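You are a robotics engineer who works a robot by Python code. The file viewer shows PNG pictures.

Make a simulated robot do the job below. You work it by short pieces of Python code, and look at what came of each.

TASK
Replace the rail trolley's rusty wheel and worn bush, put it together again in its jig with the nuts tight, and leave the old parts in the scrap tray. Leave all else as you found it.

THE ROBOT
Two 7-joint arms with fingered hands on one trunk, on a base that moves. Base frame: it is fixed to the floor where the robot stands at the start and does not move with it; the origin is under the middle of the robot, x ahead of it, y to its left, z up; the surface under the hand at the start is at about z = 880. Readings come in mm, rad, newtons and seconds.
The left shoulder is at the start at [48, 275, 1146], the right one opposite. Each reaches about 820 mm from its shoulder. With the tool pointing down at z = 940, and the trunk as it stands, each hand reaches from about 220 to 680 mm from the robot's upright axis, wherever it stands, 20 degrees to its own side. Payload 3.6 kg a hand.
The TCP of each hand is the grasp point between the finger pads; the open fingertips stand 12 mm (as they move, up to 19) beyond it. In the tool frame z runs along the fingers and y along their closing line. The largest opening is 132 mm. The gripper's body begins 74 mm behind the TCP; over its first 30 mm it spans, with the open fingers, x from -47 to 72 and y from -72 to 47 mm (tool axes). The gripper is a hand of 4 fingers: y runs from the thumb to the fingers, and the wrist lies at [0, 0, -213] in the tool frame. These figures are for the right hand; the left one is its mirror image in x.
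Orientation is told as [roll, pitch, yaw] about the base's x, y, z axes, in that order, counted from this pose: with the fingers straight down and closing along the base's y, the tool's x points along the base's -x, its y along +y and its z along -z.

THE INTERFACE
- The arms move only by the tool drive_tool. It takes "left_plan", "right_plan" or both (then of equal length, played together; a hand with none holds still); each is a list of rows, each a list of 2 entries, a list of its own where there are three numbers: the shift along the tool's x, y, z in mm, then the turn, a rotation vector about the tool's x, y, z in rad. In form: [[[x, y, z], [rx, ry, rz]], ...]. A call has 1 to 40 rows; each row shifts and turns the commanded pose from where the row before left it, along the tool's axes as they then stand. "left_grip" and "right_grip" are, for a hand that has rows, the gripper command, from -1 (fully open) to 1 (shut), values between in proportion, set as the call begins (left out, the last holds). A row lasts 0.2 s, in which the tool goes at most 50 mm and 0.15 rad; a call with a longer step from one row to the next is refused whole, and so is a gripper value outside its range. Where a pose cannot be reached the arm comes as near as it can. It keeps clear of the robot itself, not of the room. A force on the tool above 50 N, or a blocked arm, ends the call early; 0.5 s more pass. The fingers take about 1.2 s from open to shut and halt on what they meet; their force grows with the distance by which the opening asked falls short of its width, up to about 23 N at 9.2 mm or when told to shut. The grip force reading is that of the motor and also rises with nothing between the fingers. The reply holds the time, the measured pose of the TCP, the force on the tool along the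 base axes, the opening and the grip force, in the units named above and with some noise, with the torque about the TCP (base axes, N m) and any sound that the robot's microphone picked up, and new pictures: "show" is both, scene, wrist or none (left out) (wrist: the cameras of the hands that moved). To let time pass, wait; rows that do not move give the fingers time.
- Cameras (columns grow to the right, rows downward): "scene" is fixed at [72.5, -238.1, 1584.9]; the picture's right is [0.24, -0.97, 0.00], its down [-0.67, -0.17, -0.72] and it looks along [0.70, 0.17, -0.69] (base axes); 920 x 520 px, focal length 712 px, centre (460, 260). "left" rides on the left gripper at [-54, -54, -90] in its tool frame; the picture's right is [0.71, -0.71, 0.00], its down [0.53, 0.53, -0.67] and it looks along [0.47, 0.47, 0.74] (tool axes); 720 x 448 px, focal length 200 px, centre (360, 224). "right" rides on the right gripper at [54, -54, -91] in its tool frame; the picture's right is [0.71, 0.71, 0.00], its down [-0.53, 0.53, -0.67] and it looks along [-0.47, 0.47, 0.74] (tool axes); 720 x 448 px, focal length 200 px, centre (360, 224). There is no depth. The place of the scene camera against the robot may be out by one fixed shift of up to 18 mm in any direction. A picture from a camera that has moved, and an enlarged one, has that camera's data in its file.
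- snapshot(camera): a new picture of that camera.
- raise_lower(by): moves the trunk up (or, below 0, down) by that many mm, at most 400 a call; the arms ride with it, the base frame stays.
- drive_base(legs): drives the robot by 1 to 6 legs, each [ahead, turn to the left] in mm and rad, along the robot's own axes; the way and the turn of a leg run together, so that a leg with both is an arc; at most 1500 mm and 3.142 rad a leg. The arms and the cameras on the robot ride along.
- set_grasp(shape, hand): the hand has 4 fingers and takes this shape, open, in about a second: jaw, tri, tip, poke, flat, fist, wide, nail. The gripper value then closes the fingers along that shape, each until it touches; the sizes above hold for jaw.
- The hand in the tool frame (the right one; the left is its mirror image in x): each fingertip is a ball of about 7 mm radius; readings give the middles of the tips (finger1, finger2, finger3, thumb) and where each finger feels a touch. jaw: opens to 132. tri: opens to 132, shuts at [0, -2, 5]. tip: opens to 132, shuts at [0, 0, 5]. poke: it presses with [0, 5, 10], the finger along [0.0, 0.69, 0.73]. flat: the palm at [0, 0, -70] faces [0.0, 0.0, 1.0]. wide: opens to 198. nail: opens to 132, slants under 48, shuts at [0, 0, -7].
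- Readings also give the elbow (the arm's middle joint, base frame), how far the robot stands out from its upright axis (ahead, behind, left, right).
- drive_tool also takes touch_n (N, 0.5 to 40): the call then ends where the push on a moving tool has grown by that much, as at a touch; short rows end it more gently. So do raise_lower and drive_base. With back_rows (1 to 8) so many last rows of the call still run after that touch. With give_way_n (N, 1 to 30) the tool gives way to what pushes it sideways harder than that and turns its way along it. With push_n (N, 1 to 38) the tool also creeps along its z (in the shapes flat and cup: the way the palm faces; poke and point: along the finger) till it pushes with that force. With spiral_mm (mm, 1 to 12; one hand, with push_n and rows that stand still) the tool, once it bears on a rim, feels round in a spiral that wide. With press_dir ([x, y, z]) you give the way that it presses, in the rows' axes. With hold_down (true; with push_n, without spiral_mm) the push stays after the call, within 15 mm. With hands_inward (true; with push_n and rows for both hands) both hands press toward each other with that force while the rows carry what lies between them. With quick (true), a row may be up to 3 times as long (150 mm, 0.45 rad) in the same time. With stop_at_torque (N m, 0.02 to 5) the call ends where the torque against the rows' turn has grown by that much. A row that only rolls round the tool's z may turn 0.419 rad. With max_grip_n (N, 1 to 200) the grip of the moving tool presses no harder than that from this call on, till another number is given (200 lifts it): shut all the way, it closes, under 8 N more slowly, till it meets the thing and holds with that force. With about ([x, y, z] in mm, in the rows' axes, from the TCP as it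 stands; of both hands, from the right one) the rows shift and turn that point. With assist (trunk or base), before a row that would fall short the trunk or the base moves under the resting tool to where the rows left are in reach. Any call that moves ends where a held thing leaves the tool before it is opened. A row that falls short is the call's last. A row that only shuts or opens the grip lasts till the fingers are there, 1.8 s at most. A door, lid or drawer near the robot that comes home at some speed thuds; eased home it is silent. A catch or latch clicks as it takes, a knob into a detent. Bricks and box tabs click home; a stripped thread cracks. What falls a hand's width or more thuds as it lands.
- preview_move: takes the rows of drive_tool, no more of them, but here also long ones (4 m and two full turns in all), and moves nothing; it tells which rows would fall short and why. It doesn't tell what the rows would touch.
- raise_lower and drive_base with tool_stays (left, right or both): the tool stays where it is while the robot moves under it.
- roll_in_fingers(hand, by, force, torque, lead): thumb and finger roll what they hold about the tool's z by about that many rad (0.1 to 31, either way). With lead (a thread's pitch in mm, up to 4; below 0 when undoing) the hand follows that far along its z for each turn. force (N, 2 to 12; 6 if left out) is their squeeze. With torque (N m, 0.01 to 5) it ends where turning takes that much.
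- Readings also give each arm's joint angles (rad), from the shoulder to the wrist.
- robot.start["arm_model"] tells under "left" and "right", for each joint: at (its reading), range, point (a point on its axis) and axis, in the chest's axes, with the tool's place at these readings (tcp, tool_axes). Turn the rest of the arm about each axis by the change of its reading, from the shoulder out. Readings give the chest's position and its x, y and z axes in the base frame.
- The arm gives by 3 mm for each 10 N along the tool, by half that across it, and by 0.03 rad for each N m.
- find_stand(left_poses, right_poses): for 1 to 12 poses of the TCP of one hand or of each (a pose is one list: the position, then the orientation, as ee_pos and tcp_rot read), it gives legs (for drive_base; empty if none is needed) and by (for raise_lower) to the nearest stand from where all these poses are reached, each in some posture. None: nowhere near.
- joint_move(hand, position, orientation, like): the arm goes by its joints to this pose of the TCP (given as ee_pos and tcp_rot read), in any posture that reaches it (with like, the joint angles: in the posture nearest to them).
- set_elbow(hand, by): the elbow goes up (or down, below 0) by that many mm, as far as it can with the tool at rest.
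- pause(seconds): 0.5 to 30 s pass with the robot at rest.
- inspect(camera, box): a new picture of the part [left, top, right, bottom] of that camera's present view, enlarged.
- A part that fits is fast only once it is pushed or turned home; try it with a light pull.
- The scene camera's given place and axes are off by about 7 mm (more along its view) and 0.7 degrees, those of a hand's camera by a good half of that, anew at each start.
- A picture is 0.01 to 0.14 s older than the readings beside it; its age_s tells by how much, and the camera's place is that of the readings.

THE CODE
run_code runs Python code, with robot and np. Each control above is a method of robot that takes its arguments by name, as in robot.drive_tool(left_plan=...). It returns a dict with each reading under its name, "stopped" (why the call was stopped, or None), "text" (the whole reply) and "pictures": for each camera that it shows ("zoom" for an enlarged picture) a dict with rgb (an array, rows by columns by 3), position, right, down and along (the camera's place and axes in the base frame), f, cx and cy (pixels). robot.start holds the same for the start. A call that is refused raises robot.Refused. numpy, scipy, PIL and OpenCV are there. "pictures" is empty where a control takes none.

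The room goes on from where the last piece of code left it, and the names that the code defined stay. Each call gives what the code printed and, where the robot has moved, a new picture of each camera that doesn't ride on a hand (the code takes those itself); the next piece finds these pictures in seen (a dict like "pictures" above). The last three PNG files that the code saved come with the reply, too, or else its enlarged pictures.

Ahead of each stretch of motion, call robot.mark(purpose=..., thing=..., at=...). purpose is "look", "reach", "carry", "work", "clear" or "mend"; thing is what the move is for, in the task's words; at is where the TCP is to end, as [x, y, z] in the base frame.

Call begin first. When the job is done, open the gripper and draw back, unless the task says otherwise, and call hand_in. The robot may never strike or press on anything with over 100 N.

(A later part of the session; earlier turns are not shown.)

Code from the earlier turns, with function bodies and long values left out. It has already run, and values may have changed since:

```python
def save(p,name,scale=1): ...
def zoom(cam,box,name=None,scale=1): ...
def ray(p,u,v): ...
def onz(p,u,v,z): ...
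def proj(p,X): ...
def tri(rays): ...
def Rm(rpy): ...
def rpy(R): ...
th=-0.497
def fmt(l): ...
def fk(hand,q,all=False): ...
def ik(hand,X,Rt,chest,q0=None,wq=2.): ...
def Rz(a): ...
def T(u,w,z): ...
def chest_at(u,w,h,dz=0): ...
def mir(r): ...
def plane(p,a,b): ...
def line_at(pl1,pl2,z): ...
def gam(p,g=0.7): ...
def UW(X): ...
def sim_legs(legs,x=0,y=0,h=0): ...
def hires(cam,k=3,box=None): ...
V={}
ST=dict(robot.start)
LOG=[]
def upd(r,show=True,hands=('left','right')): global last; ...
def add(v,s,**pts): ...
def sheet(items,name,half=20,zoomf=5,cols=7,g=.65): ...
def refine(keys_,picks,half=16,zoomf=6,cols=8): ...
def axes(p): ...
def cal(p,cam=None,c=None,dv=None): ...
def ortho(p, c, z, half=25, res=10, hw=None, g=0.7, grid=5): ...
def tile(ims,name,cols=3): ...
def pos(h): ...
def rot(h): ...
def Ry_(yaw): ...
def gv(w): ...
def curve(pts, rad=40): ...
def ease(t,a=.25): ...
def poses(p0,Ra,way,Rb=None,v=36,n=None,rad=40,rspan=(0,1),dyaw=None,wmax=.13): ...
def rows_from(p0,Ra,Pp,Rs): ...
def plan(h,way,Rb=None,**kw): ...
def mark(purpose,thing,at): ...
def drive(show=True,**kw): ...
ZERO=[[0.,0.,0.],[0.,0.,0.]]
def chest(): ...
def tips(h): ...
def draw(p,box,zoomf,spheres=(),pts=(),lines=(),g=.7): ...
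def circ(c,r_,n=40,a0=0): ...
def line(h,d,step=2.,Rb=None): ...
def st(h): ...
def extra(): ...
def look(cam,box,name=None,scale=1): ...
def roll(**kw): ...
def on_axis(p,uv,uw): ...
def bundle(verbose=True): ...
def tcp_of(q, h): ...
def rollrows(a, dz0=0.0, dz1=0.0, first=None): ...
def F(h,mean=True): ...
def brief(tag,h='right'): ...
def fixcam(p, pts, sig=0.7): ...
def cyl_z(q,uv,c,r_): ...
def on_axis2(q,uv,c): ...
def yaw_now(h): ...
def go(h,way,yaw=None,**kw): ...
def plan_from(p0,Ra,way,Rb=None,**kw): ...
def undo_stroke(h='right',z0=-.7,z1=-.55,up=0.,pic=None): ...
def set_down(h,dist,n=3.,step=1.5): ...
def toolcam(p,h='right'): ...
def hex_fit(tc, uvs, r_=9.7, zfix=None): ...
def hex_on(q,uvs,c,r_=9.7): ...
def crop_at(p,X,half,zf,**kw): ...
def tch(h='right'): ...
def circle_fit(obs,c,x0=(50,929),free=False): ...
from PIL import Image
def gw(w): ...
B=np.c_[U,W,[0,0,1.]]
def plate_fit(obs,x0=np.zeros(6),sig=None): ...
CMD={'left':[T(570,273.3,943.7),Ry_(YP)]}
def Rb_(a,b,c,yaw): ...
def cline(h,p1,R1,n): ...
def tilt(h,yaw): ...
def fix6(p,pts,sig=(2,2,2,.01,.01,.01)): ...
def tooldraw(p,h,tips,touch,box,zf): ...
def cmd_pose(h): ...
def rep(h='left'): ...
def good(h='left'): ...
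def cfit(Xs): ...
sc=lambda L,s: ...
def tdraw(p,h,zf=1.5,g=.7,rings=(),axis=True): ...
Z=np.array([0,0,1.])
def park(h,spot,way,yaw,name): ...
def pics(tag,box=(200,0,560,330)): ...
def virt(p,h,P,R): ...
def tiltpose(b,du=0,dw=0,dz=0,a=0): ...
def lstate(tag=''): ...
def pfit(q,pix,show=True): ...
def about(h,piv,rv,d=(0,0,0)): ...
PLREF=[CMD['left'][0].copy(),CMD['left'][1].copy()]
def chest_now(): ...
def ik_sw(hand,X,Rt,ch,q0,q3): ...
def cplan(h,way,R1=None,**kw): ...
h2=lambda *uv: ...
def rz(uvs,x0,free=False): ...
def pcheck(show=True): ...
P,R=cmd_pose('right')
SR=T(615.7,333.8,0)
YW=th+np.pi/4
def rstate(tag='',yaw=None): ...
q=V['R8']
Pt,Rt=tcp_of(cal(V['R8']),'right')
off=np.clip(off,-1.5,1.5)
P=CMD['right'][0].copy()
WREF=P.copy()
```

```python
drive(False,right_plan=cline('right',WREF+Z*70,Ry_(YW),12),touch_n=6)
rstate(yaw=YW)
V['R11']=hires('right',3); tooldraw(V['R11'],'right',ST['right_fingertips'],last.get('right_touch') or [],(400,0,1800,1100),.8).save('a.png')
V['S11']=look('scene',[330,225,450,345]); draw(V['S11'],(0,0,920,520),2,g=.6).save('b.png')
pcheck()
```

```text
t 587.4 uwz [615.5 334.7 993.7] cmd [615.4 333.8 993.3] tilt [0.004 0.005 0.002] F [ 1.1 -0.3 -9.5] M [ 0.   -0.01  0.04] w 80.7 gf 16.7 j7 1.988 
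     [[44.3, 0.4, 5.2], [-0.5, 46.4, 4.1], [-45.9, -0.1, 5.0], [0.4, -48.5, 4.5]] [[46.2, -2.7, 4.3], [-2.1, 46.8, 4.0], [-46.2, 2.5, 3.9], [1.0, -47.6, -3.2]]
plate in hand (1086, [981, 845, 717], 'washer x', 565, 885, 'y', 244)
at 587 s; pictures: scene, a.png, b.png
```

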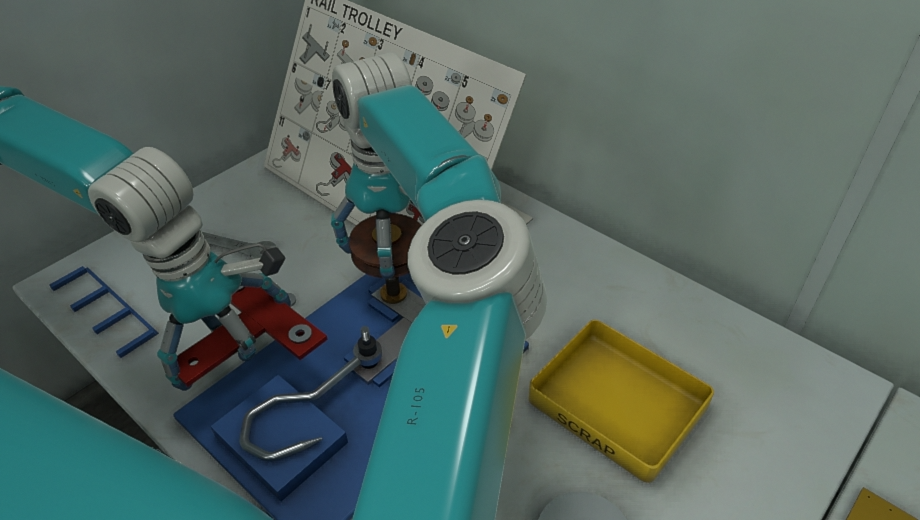

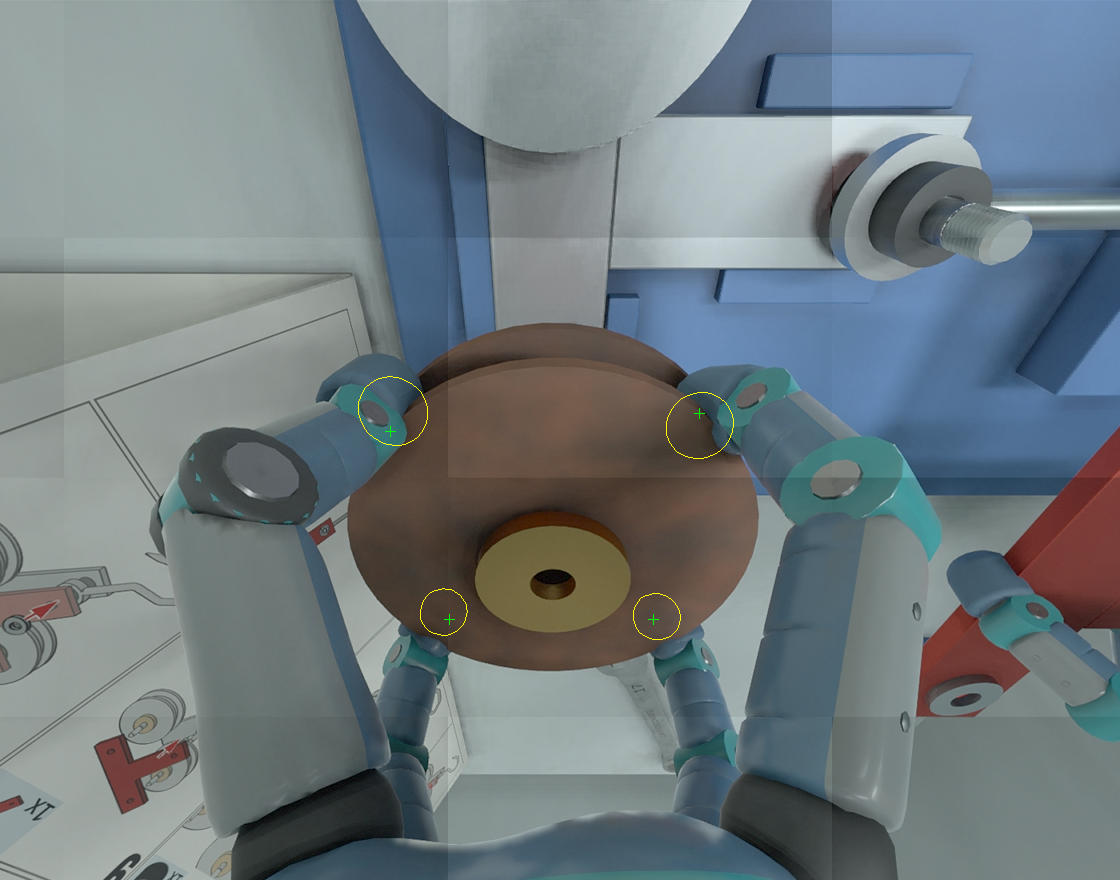

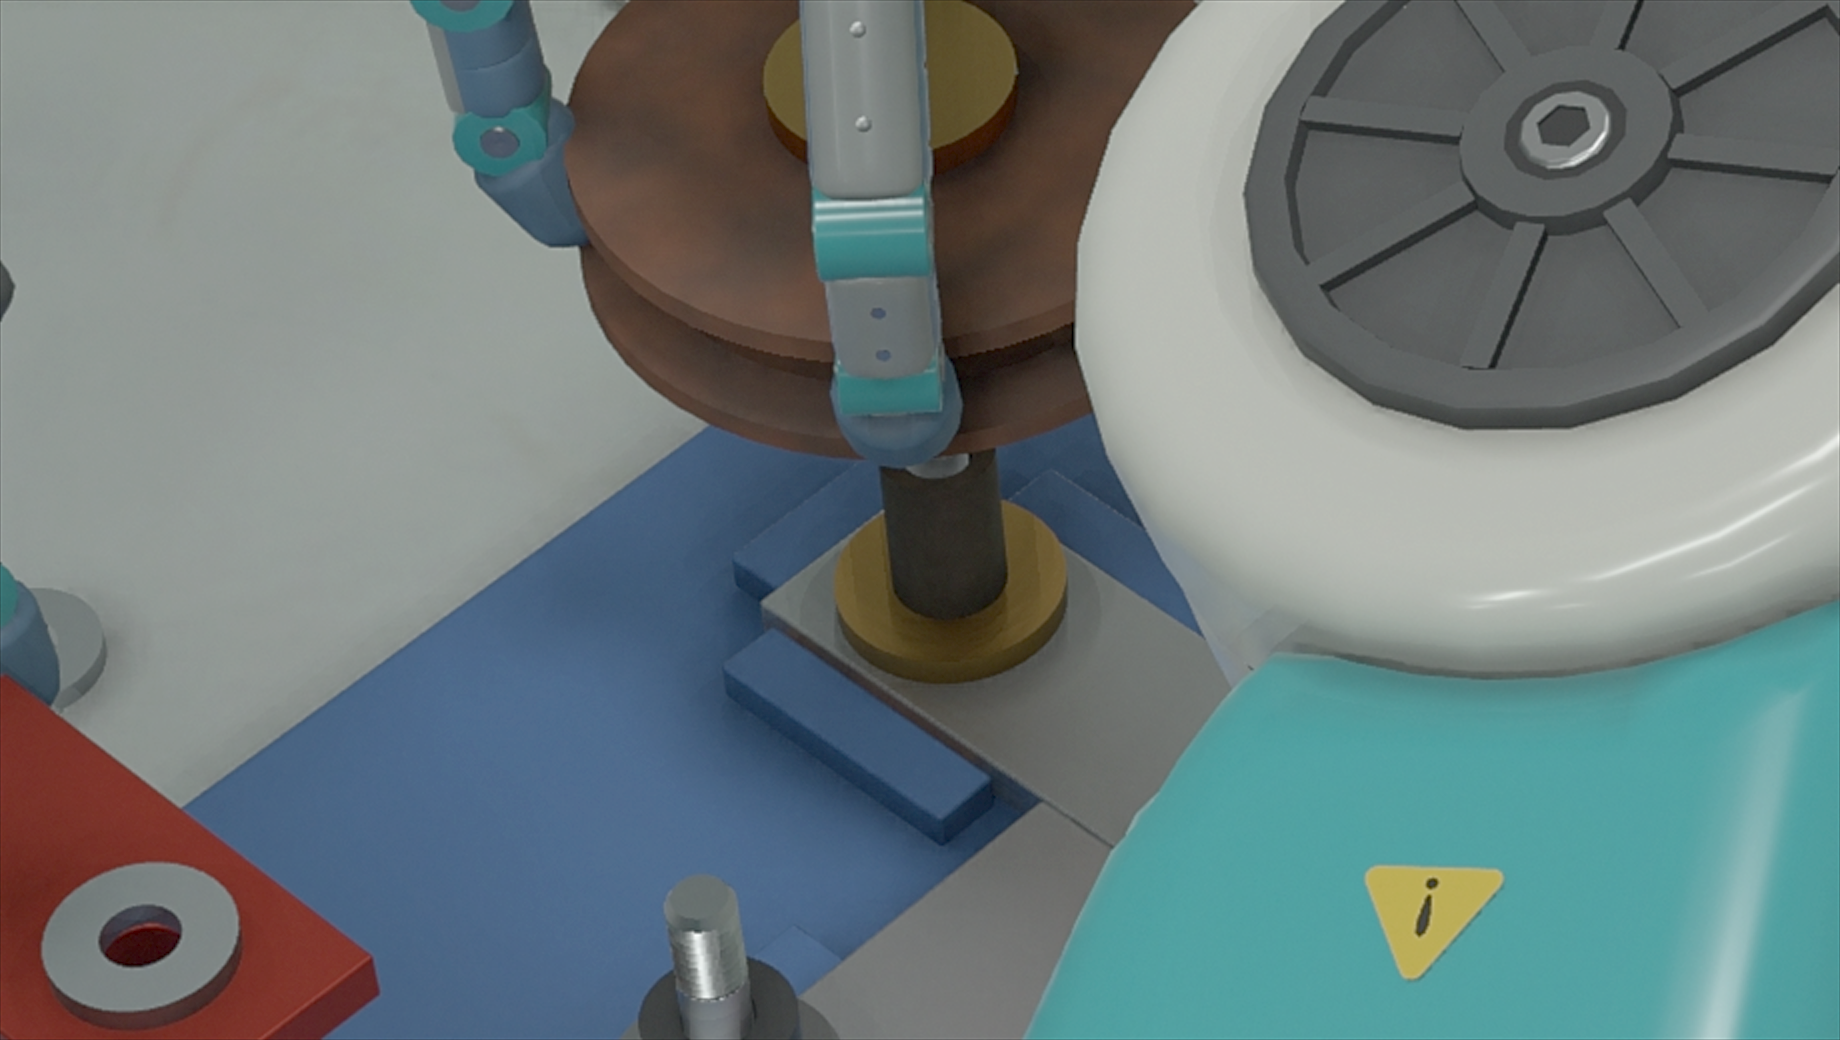

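```python
lstate()
V['Ls8']=hires('left',4,(200,0,560,330))
tooldraw(V['Ls8'],'left',ST['left_fingertips'],last.get('left_touch') or [],(0,0,1440,1320),1).save('a.png')
V['S12']=look('scene',[150,260,340,400]); draw(V['S12'],(0,0,920,520),2,g=.6).save('b.png')
for L in LOG[-8:]:
    print(L['time_s'],L['left_grip_width'],L['left_finger_force'],L['left_fingertips'],L.get('left_touch'))
```

```text
t 587.4 uwz [400.764 365.614 967.7  ] tilt [-0.164 -0.095  0.003] F [ 1.055  0.572 -7.4  ] Fi [ 1.055  0.572 -7.4  ] M [-0.02  0.21  0.  ] w 61.7 gf 18.8 
     [[-72.0, 0.4, 0.0], [0.0, 6.4, -2.2], [62.6, -0.1, 0.8], [0.5, -23.4, 0.9]] [[-72.2, -0.3, -4.1], [0.1, 18.2, -10.7], [68.1, 0.4, -21.2], [-0.6, -21.1, -2.9]]
569.0 62.1 19.1 [[-73.2, 0.2, 1.2], [0.3, 7.2, -3.2], [62.6, -0.1, 1.2], [0.5, -23.4, 0.9]] [[-73.4, 0.4, -4.5], [0.0, 17.9, -9.3], [68.6, -0.5, -11.9], [-0.4, -19.8, -3.5]]
571.3 62.1 19.0 [[-73.2, 0.2, 1.2], [0.0, 6.4, -2.2], [62.6, -0.1, 1.2], [0.5, -23.4, 0.9]] [[-73.1, -0.3, -3.4], [0.0, 17.8, -8.8], [68.6, 0.2, -13.4], [-0.2, -21.1, -2.4]]
575.4 62.1 18.6 [[-73.2, 0.2, 1.2], [0.0, 6.4, -2.2], [61.8, -0.3, 1.6], [0.5, -23.4, 0.9]] [[-72.8, 0.1, -4.4], [-0.3, 17.7, -10.0], [67.8, 0.1, -21.2], [-0.3, -20.3, -3.3]]
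578.1 61.7 18.8 [[-72.0, 0.4, 0.0], [0.0, 6.4, -2.2], [62.6, -0.1, 0.8], [0.5, -23.4, 0.9]] [[-72.6, -0.2, -4.1], [0.4, 17.7, -10.5], [68.2, 0.3, -21.5], [0.1, -20.4, -3.0]]
579.8 61.7 17.9 [[-72.0, 0.4, 0.0], [0.0, 6.4, -2.2], [62.6, -0.1, 0.8], [0.5, -23.4, 0.9]] [[-73.3, 0.3, -3.7], [0.0, 18.2, -10.0], [68.4, 0.1, -20.9], [-0.4, -21.8, -3.4]]
582.1 61.7 19.2 [[-72.0, 0.4, 0.0], [0.0, 6.4, -2.2], [62.6, -0.1, 0.8], [0.5, -23.4, 0.9]] [[-73.1, 0.4, -3.8], [0.4, 18.1, -9.8], [67.8, 0.6, -20.6], [-0.1, -20.7, -3.6]]
584.5 61.3 19.3 [[-72.0, 0.4, 0.0], [0.0, 6.4, -2.2], [62.6, -0.1, 0.8], [0.5, -23.4, 0.9]] [[-73.2, -0.4, -3.9], [-0.4, 18.3, -10.2], [66.7, 0.5, -21.3], [0.0, -20.6, -3.5]]
587.4 61.7 18.8 [[-72.0, 0.4, 0.0], [0.0, 6.4, -2.2], [62.6, -0.1, 0.8], [0.5, -23.4, 0.9]] [[-72.2, -0.3, -4.1], [0.1, 18.2, -10.7], [68.1, 0.4, -21.2], [-0.6, -21.1, -2.9]]
at 587 s; pictures: a.png, b.png
```

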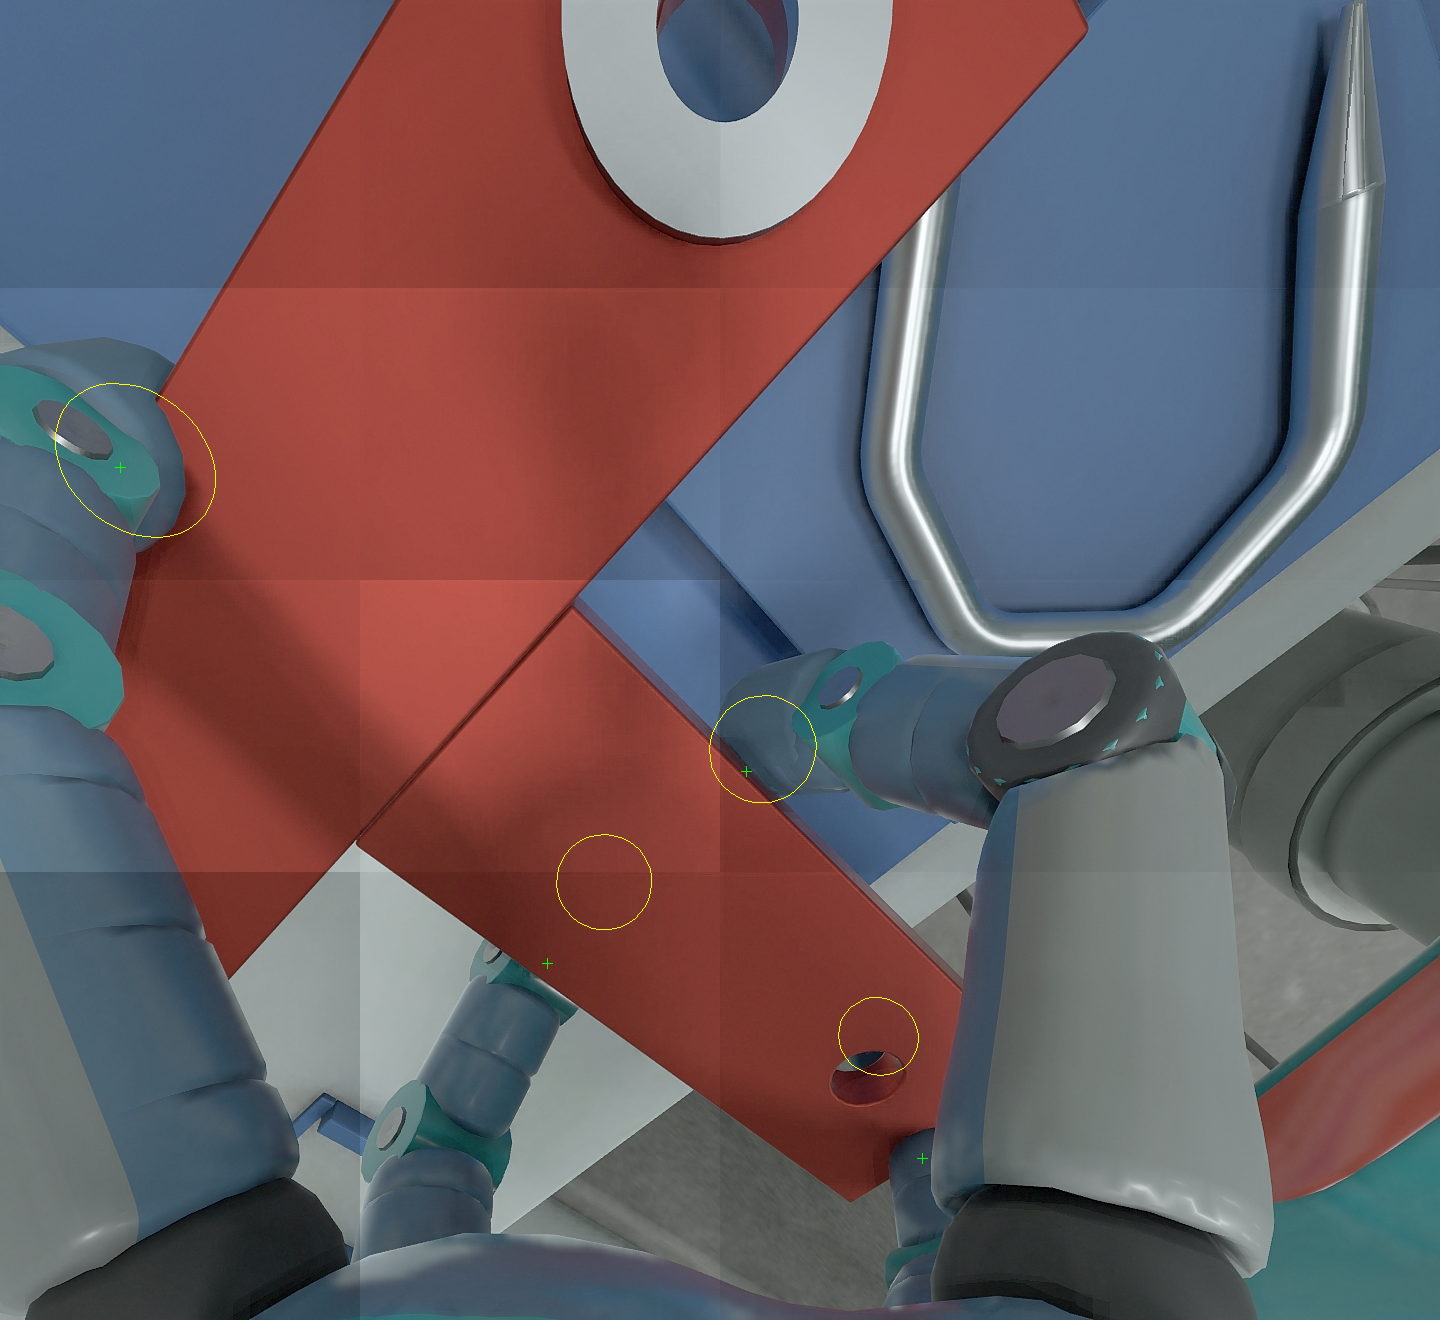

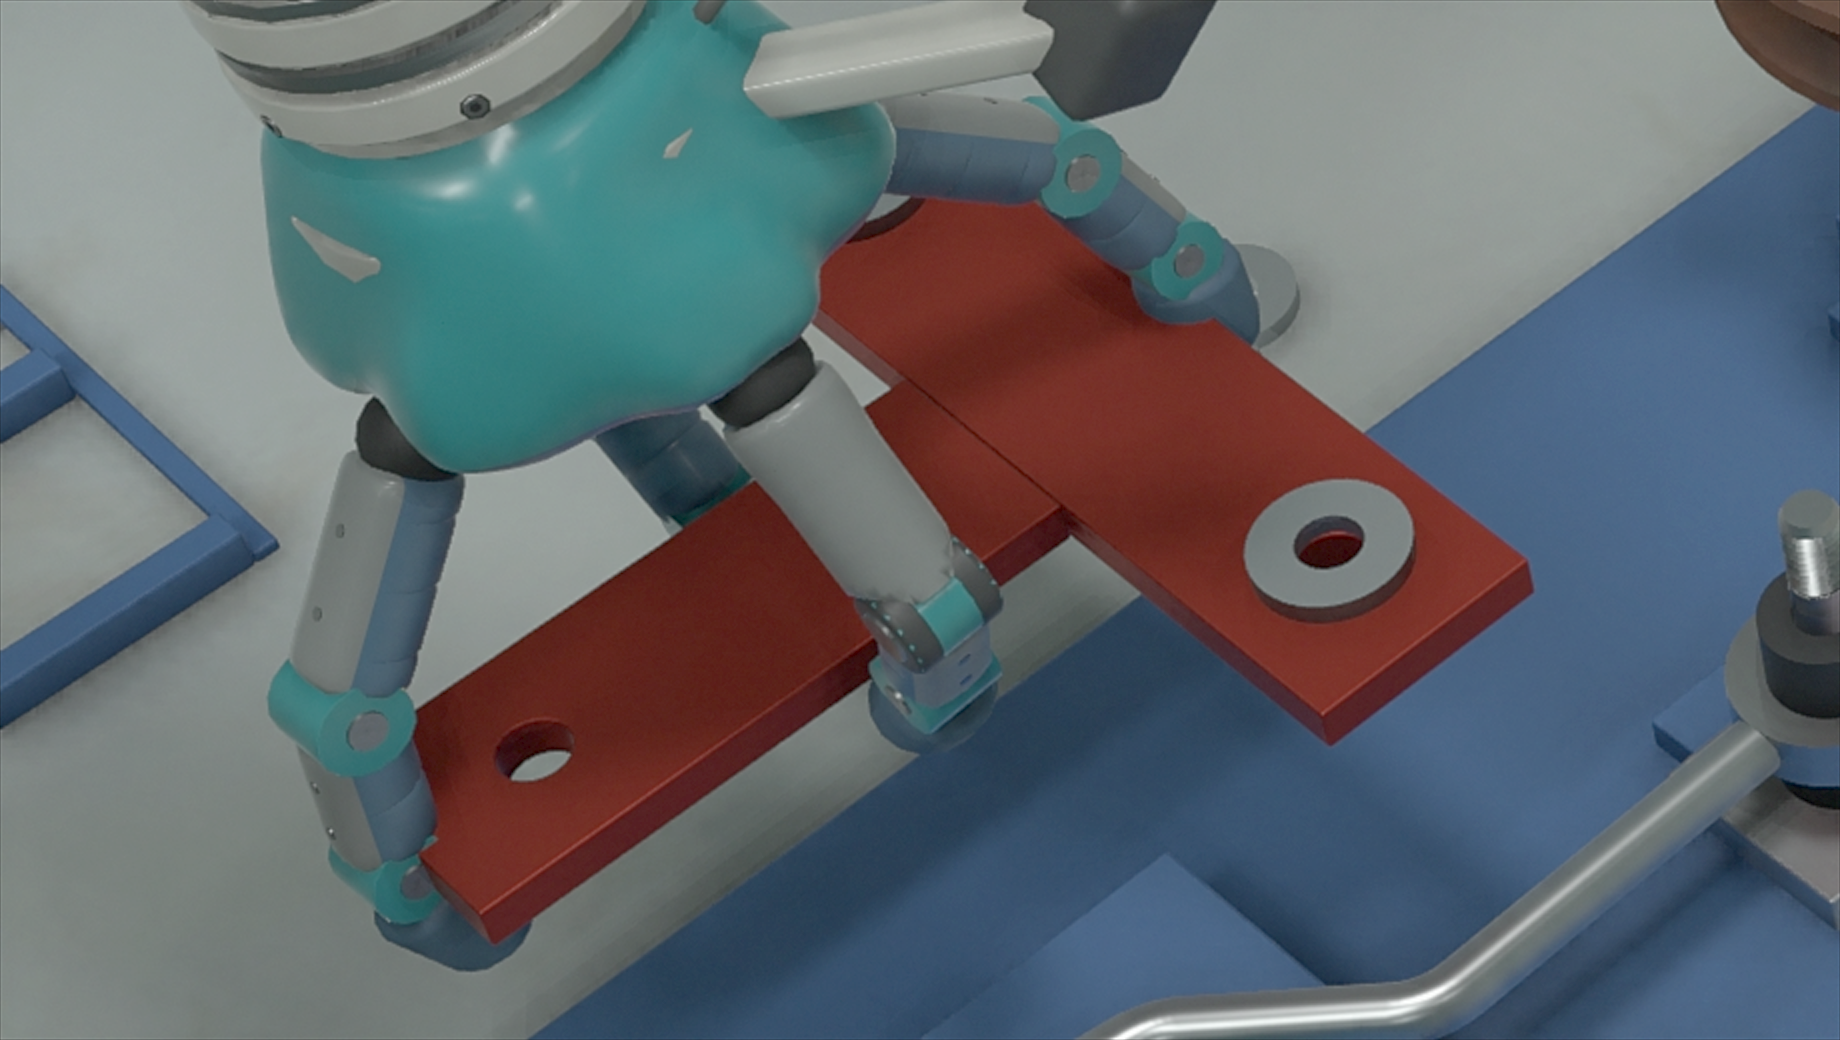

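```python
def corner_fit(p):
    # sub-pixel fit of the plate's top edges in the left picture (box 200,0,560,330 at 4x)
    a=np.asarray(p['rgb']).astype(float); rd=(a[...,0]-a[...,1])/(a[...,0]+a[...,1]+8)
    return rd
def tool_plate(q,pix):
    v=virt(q,'left',PLREF[0],PLREF[1]); x,res,X=plate_fit([(v,k,uv) for k,uv in pix.items()]); return x,res
for nm,q_,pix in [('s5',V['Ls5'],dict(pRn=(1089,20),iR=(573,602),iL=(357,843),pNL=(849,1198))),('s8',V['Ls8'],dict(pRn=(1088,30),iR=(574,606),iL=(357,844),pNL=(850,1202)))]:
    x,res=tool_plate(q_,pix); print(nm,np.round(x[:3],2),np.round(x[3:]*1000),np.abs(res).max())
ims=[]
for k in('Lref','Ls6','Ls7','Ls8'):
    p=V[k]; ims.append(np.hstack([np.asarray(draw(p,b,3,g=.6)) for b in [(1040,0,1140,100),(525,555,625,655),(310,795,410,895),(800,1150,900,1250),(100,340,200,440)]]))
Image.fromarray(np.vstack(ims)).save('a.png')
```

```text
s5 [ 0.82 -0.53 20.35] [-7. -3.  5.] 0.25
s8 [ 0.5  -0.33 20.22] [-6.  4.  3.] 0.06
at 587 s; pictures: a.png
```

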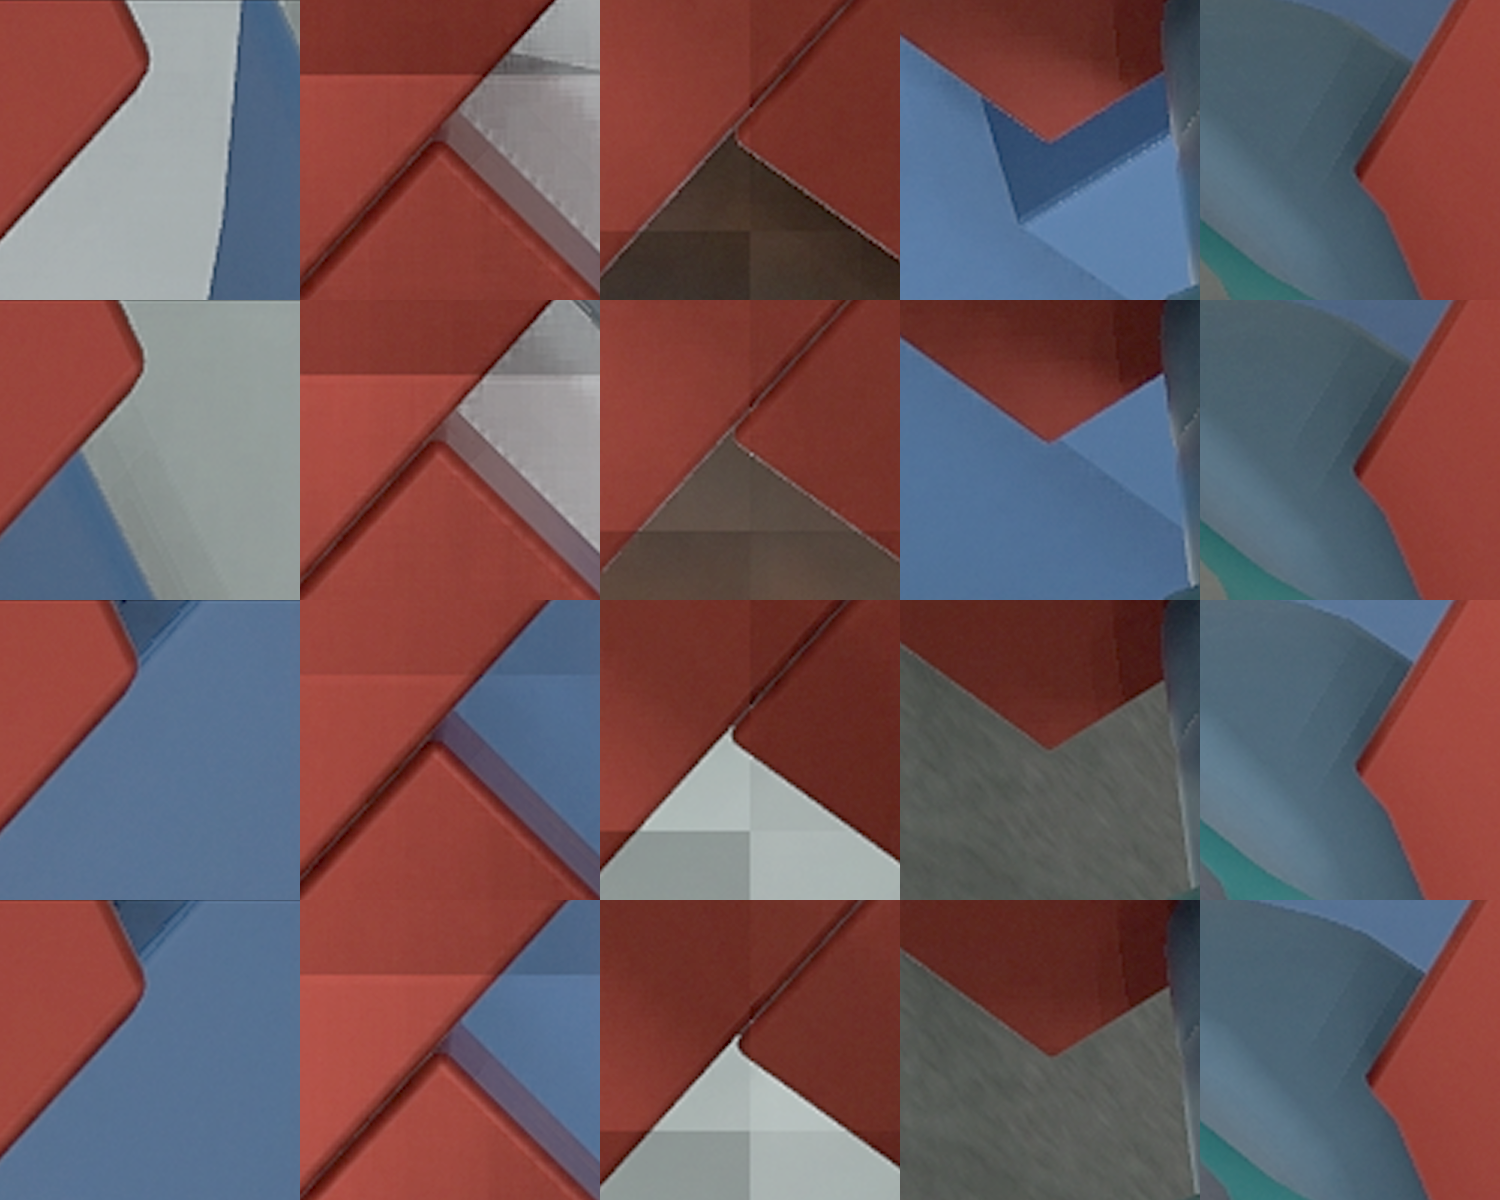

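```python
V['S13']=look('scene',[480,305,760,520]); q=cal(V['S13']); print(V['S13']['rgb'].shape)
ortho(V['S13'],(680,18),910,half=100,res=5,hw=110,grid=20,g=.6).save('a.png')
draw(V['S13'],(0,0,920,520),2,g=.6,lines=[circ(T(680,-5,883),48),circ(T(680,70,883),9)]).save('b.png')
```

```text
(520, 920, 3)
at 587 s; pictures: a.png, b.png
```

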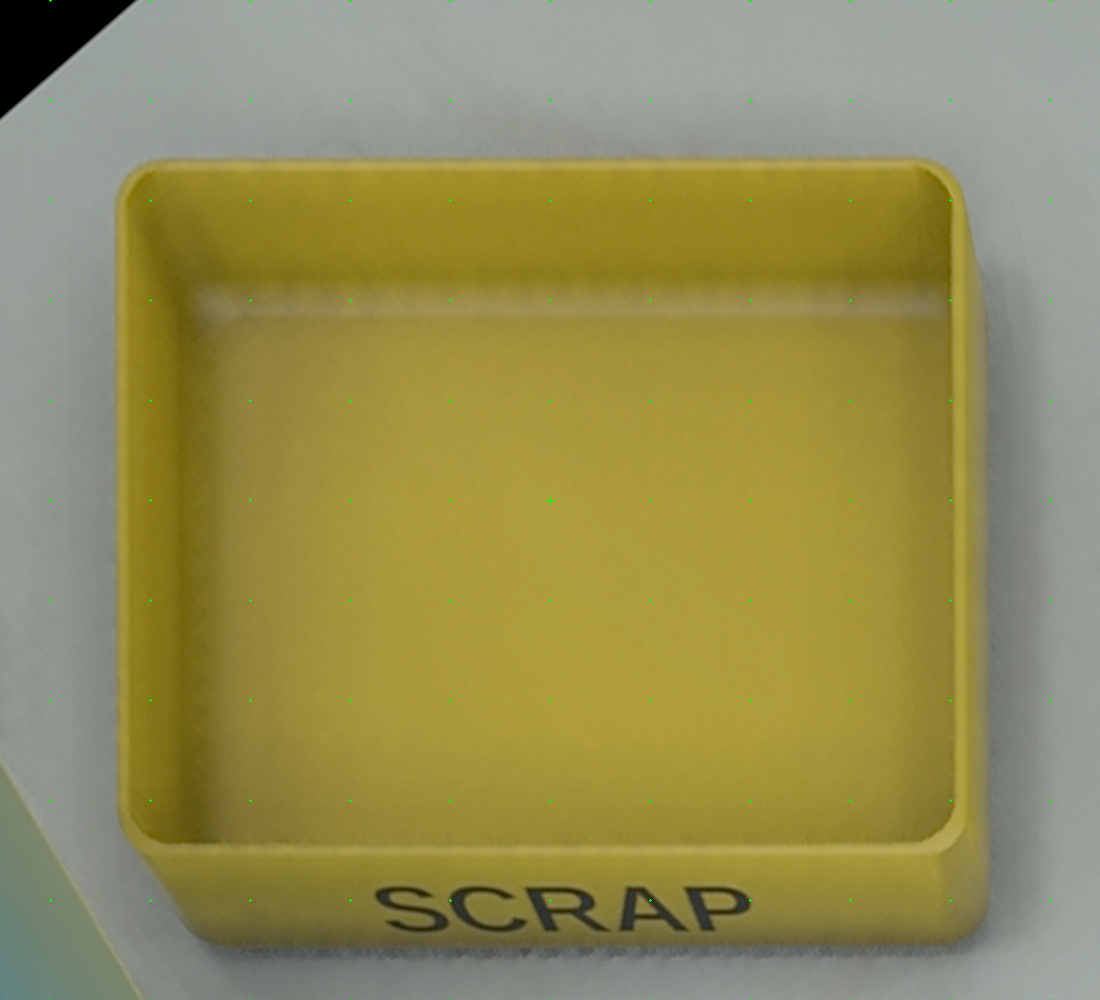

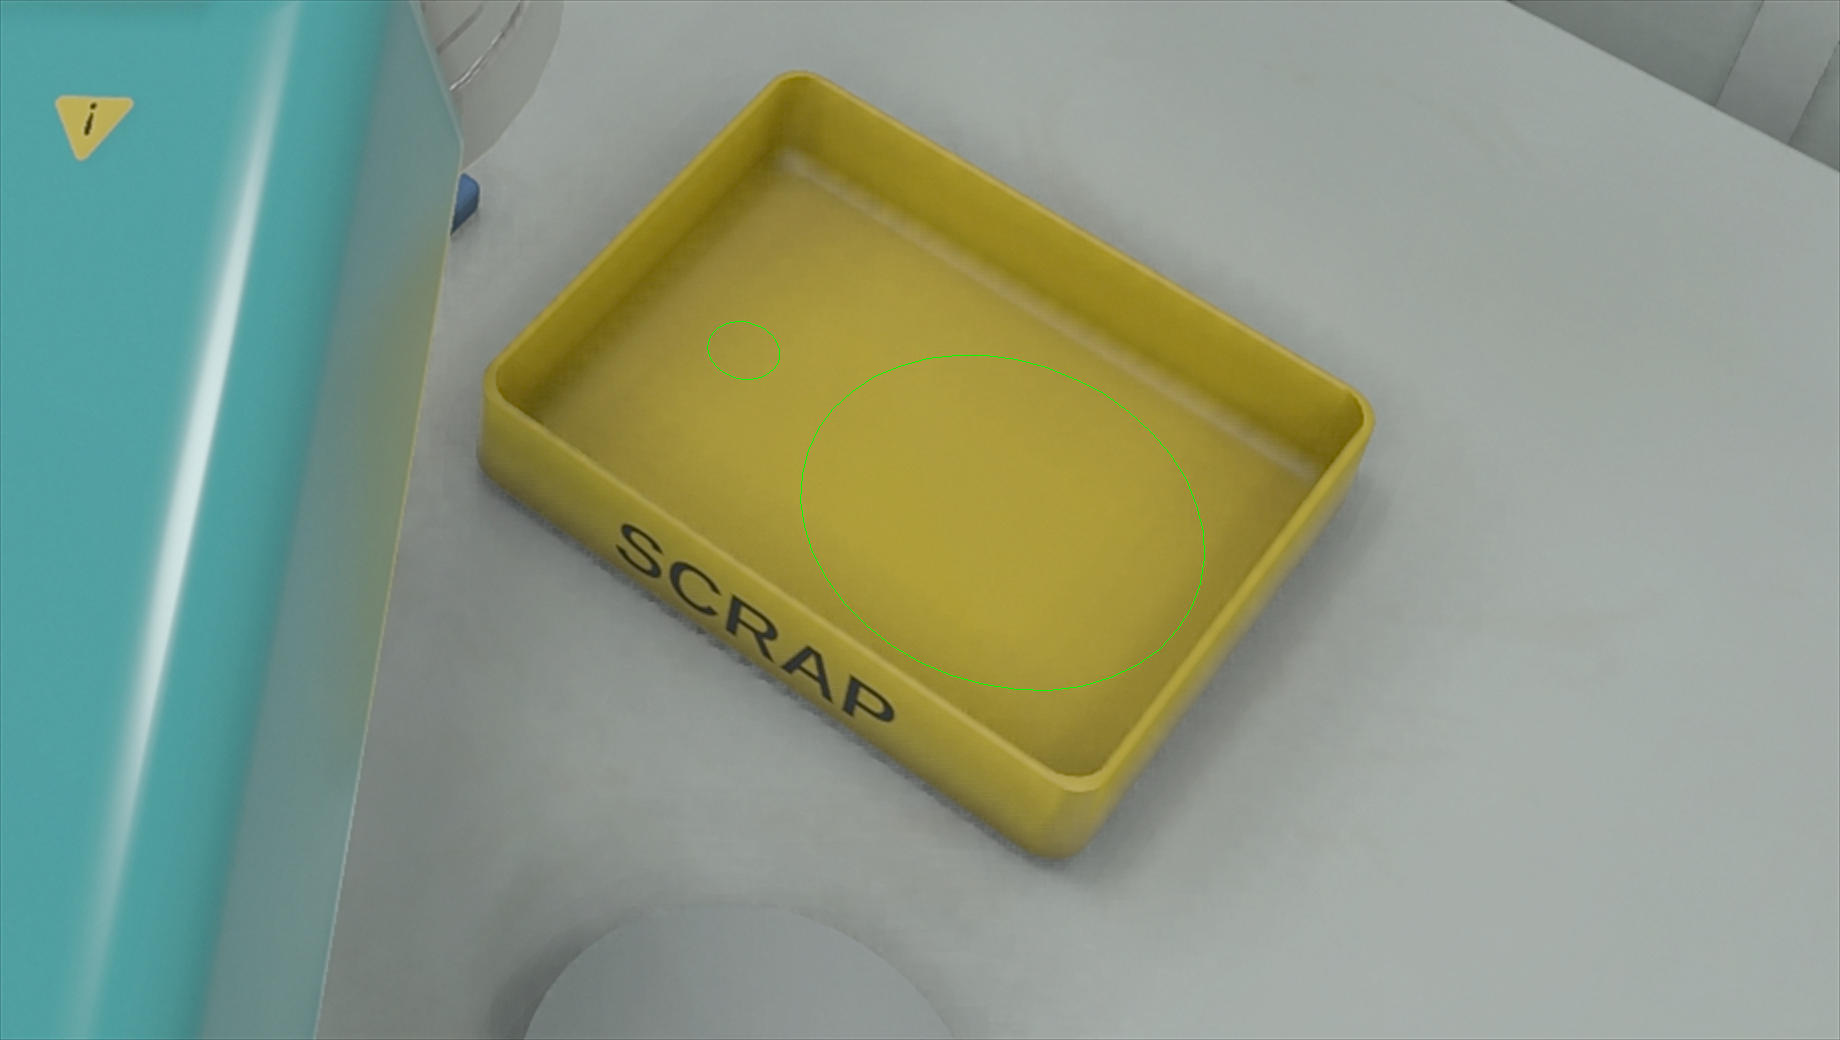

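```python
TW=T(679,2,0)
mark('carry','rusty wheel',TW+Z*902.5)
drive(False,right_plan=cplan('right',[T(640,200,998),TW+Z*975,TW+Z*909],n=17,rad=50))
rstate(yaw=YW)
def down(h,dist,n=3.,step=1.5):
    k=int(np.ceil(dist/step)); drive(False,**{h+'_plan':cline(h,CMD[h][0]-Z*dist,CMD[h][1],k)},touch_n=n)
    if last['stopped']: CMD[h][0]=cmd_pose(h)[0]
down('right',10,7); rstate(yaw=YW)
V['R14']=hires('right',2); draw(V['R14'],(0,0,1440,896),.8,g=.6).save('a.png'); pcheck()
```

```text
t 591.3 uwz [679.6   1.3 907.6] cmd [679.   2. 909.] tilt [0.002 0.006 0.002] F [ -0.   -0.8 -10.5] M [-0.01 -0.04 -0.02] w 80.7 gf 17.5 j7 1.737 
     [[44.3, 0.4, 5.2], [-0.5, 46.4, 4.1], [-45.9, -0.1, 5.0], [0.4, -48.5, 4.5]] [[46.7, -1.6, 3.9], [-1.8, 47.7, 3.4], [-46.1, 2.0, 4.9], [0.5, -47.4, -2.3]]
 t 593.7 uwz [679.8   2.3 901.6] cmd [679.3   1.4 900.7] tilt [0.002 0.006 0.002] F [ 0.7 -0.2 -7.7] M [ 0.04 -0.03  0.02] w 80.6 gf 17.1 j7 1.735 stopped in row 7 (right hand): the force on the tool changed by as much as was asked; the commanded pose now lies on the row's line, as far along as the tool got
     [[44.3, 0.4, 5.2], [-0.5, 46.4, 4.1], [-45.9, -0.1, 5.0], [0.4, -48.5, 4.5]] [[46.1, -2.2, 4.5], [-2.2, 46.8, 2.7], [-45.8, 1.7, 4.4], [0.3, -47.4, -4.4]]
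plate in hand (1085, [981, 845, 717], 'washer x', 565, 885, 'y', 245)
at 594 s; pictures: scene, a.png
```

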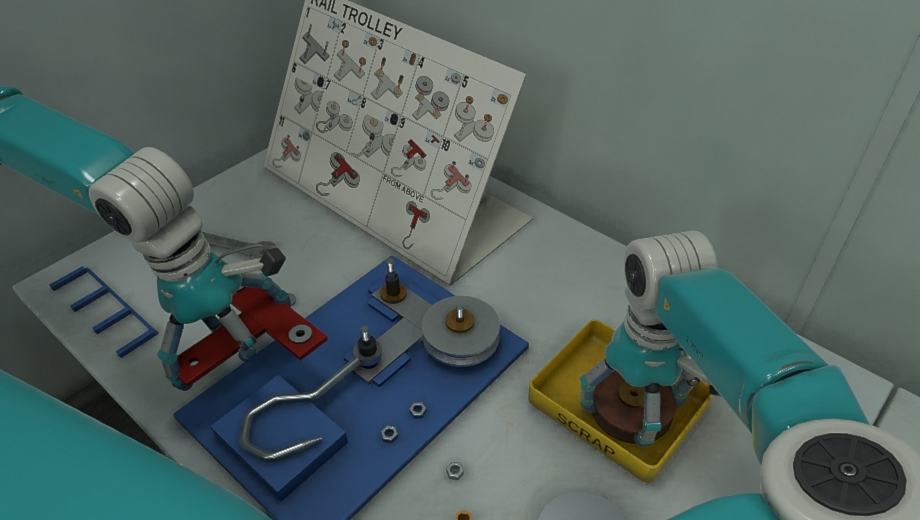

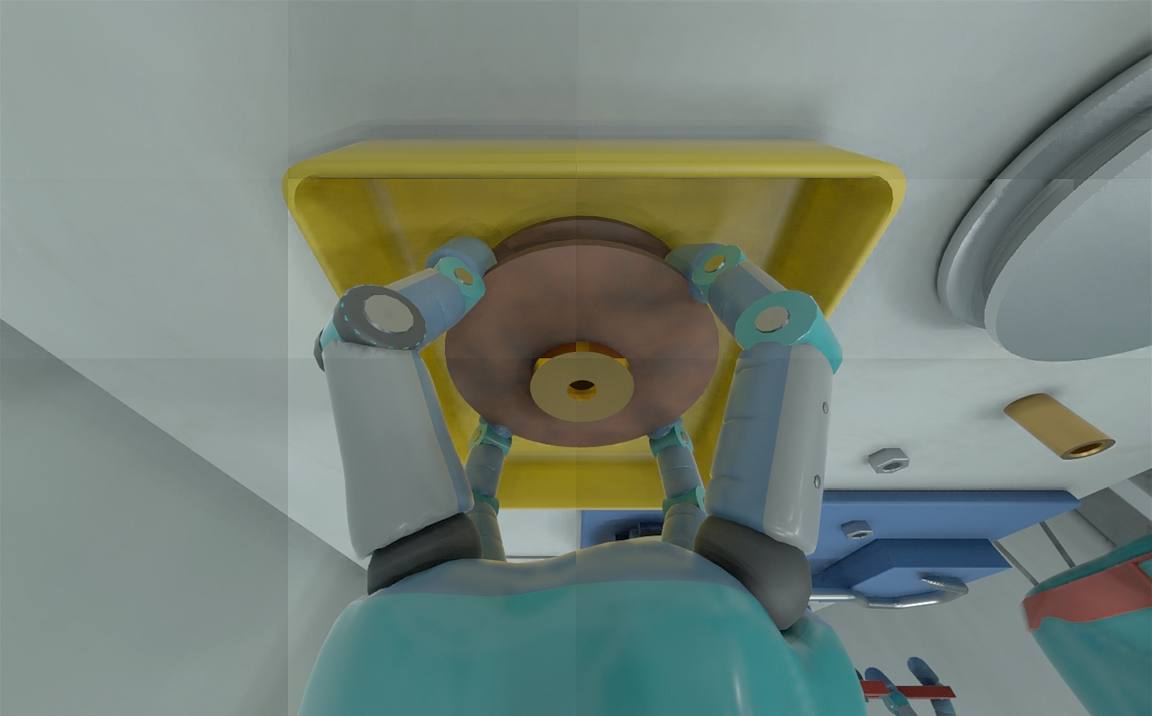

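```python
V['S15']=look('scene',[365,250,425,310]); draw(V['S15'],(0,0,920,520),1.5,g=.6,lines=[circ(SR+Z*931.8,9),circ(SR+Z*961.35,4),circ(SR+Z*904,18)]).save('a.png')
V['R15']=hires('right',4,(540,20,720,310)); draw(V['R15'],(0,0,720,1160),1,g=.6).save('b.png')
V['S16']=look('scene',[420,440,650,520]); draw(V['S16'],(0,0,920,520),2,g=.6).save('c.png')
```

```text
at 594 s; pictures: a.png, b.png, c.png
```

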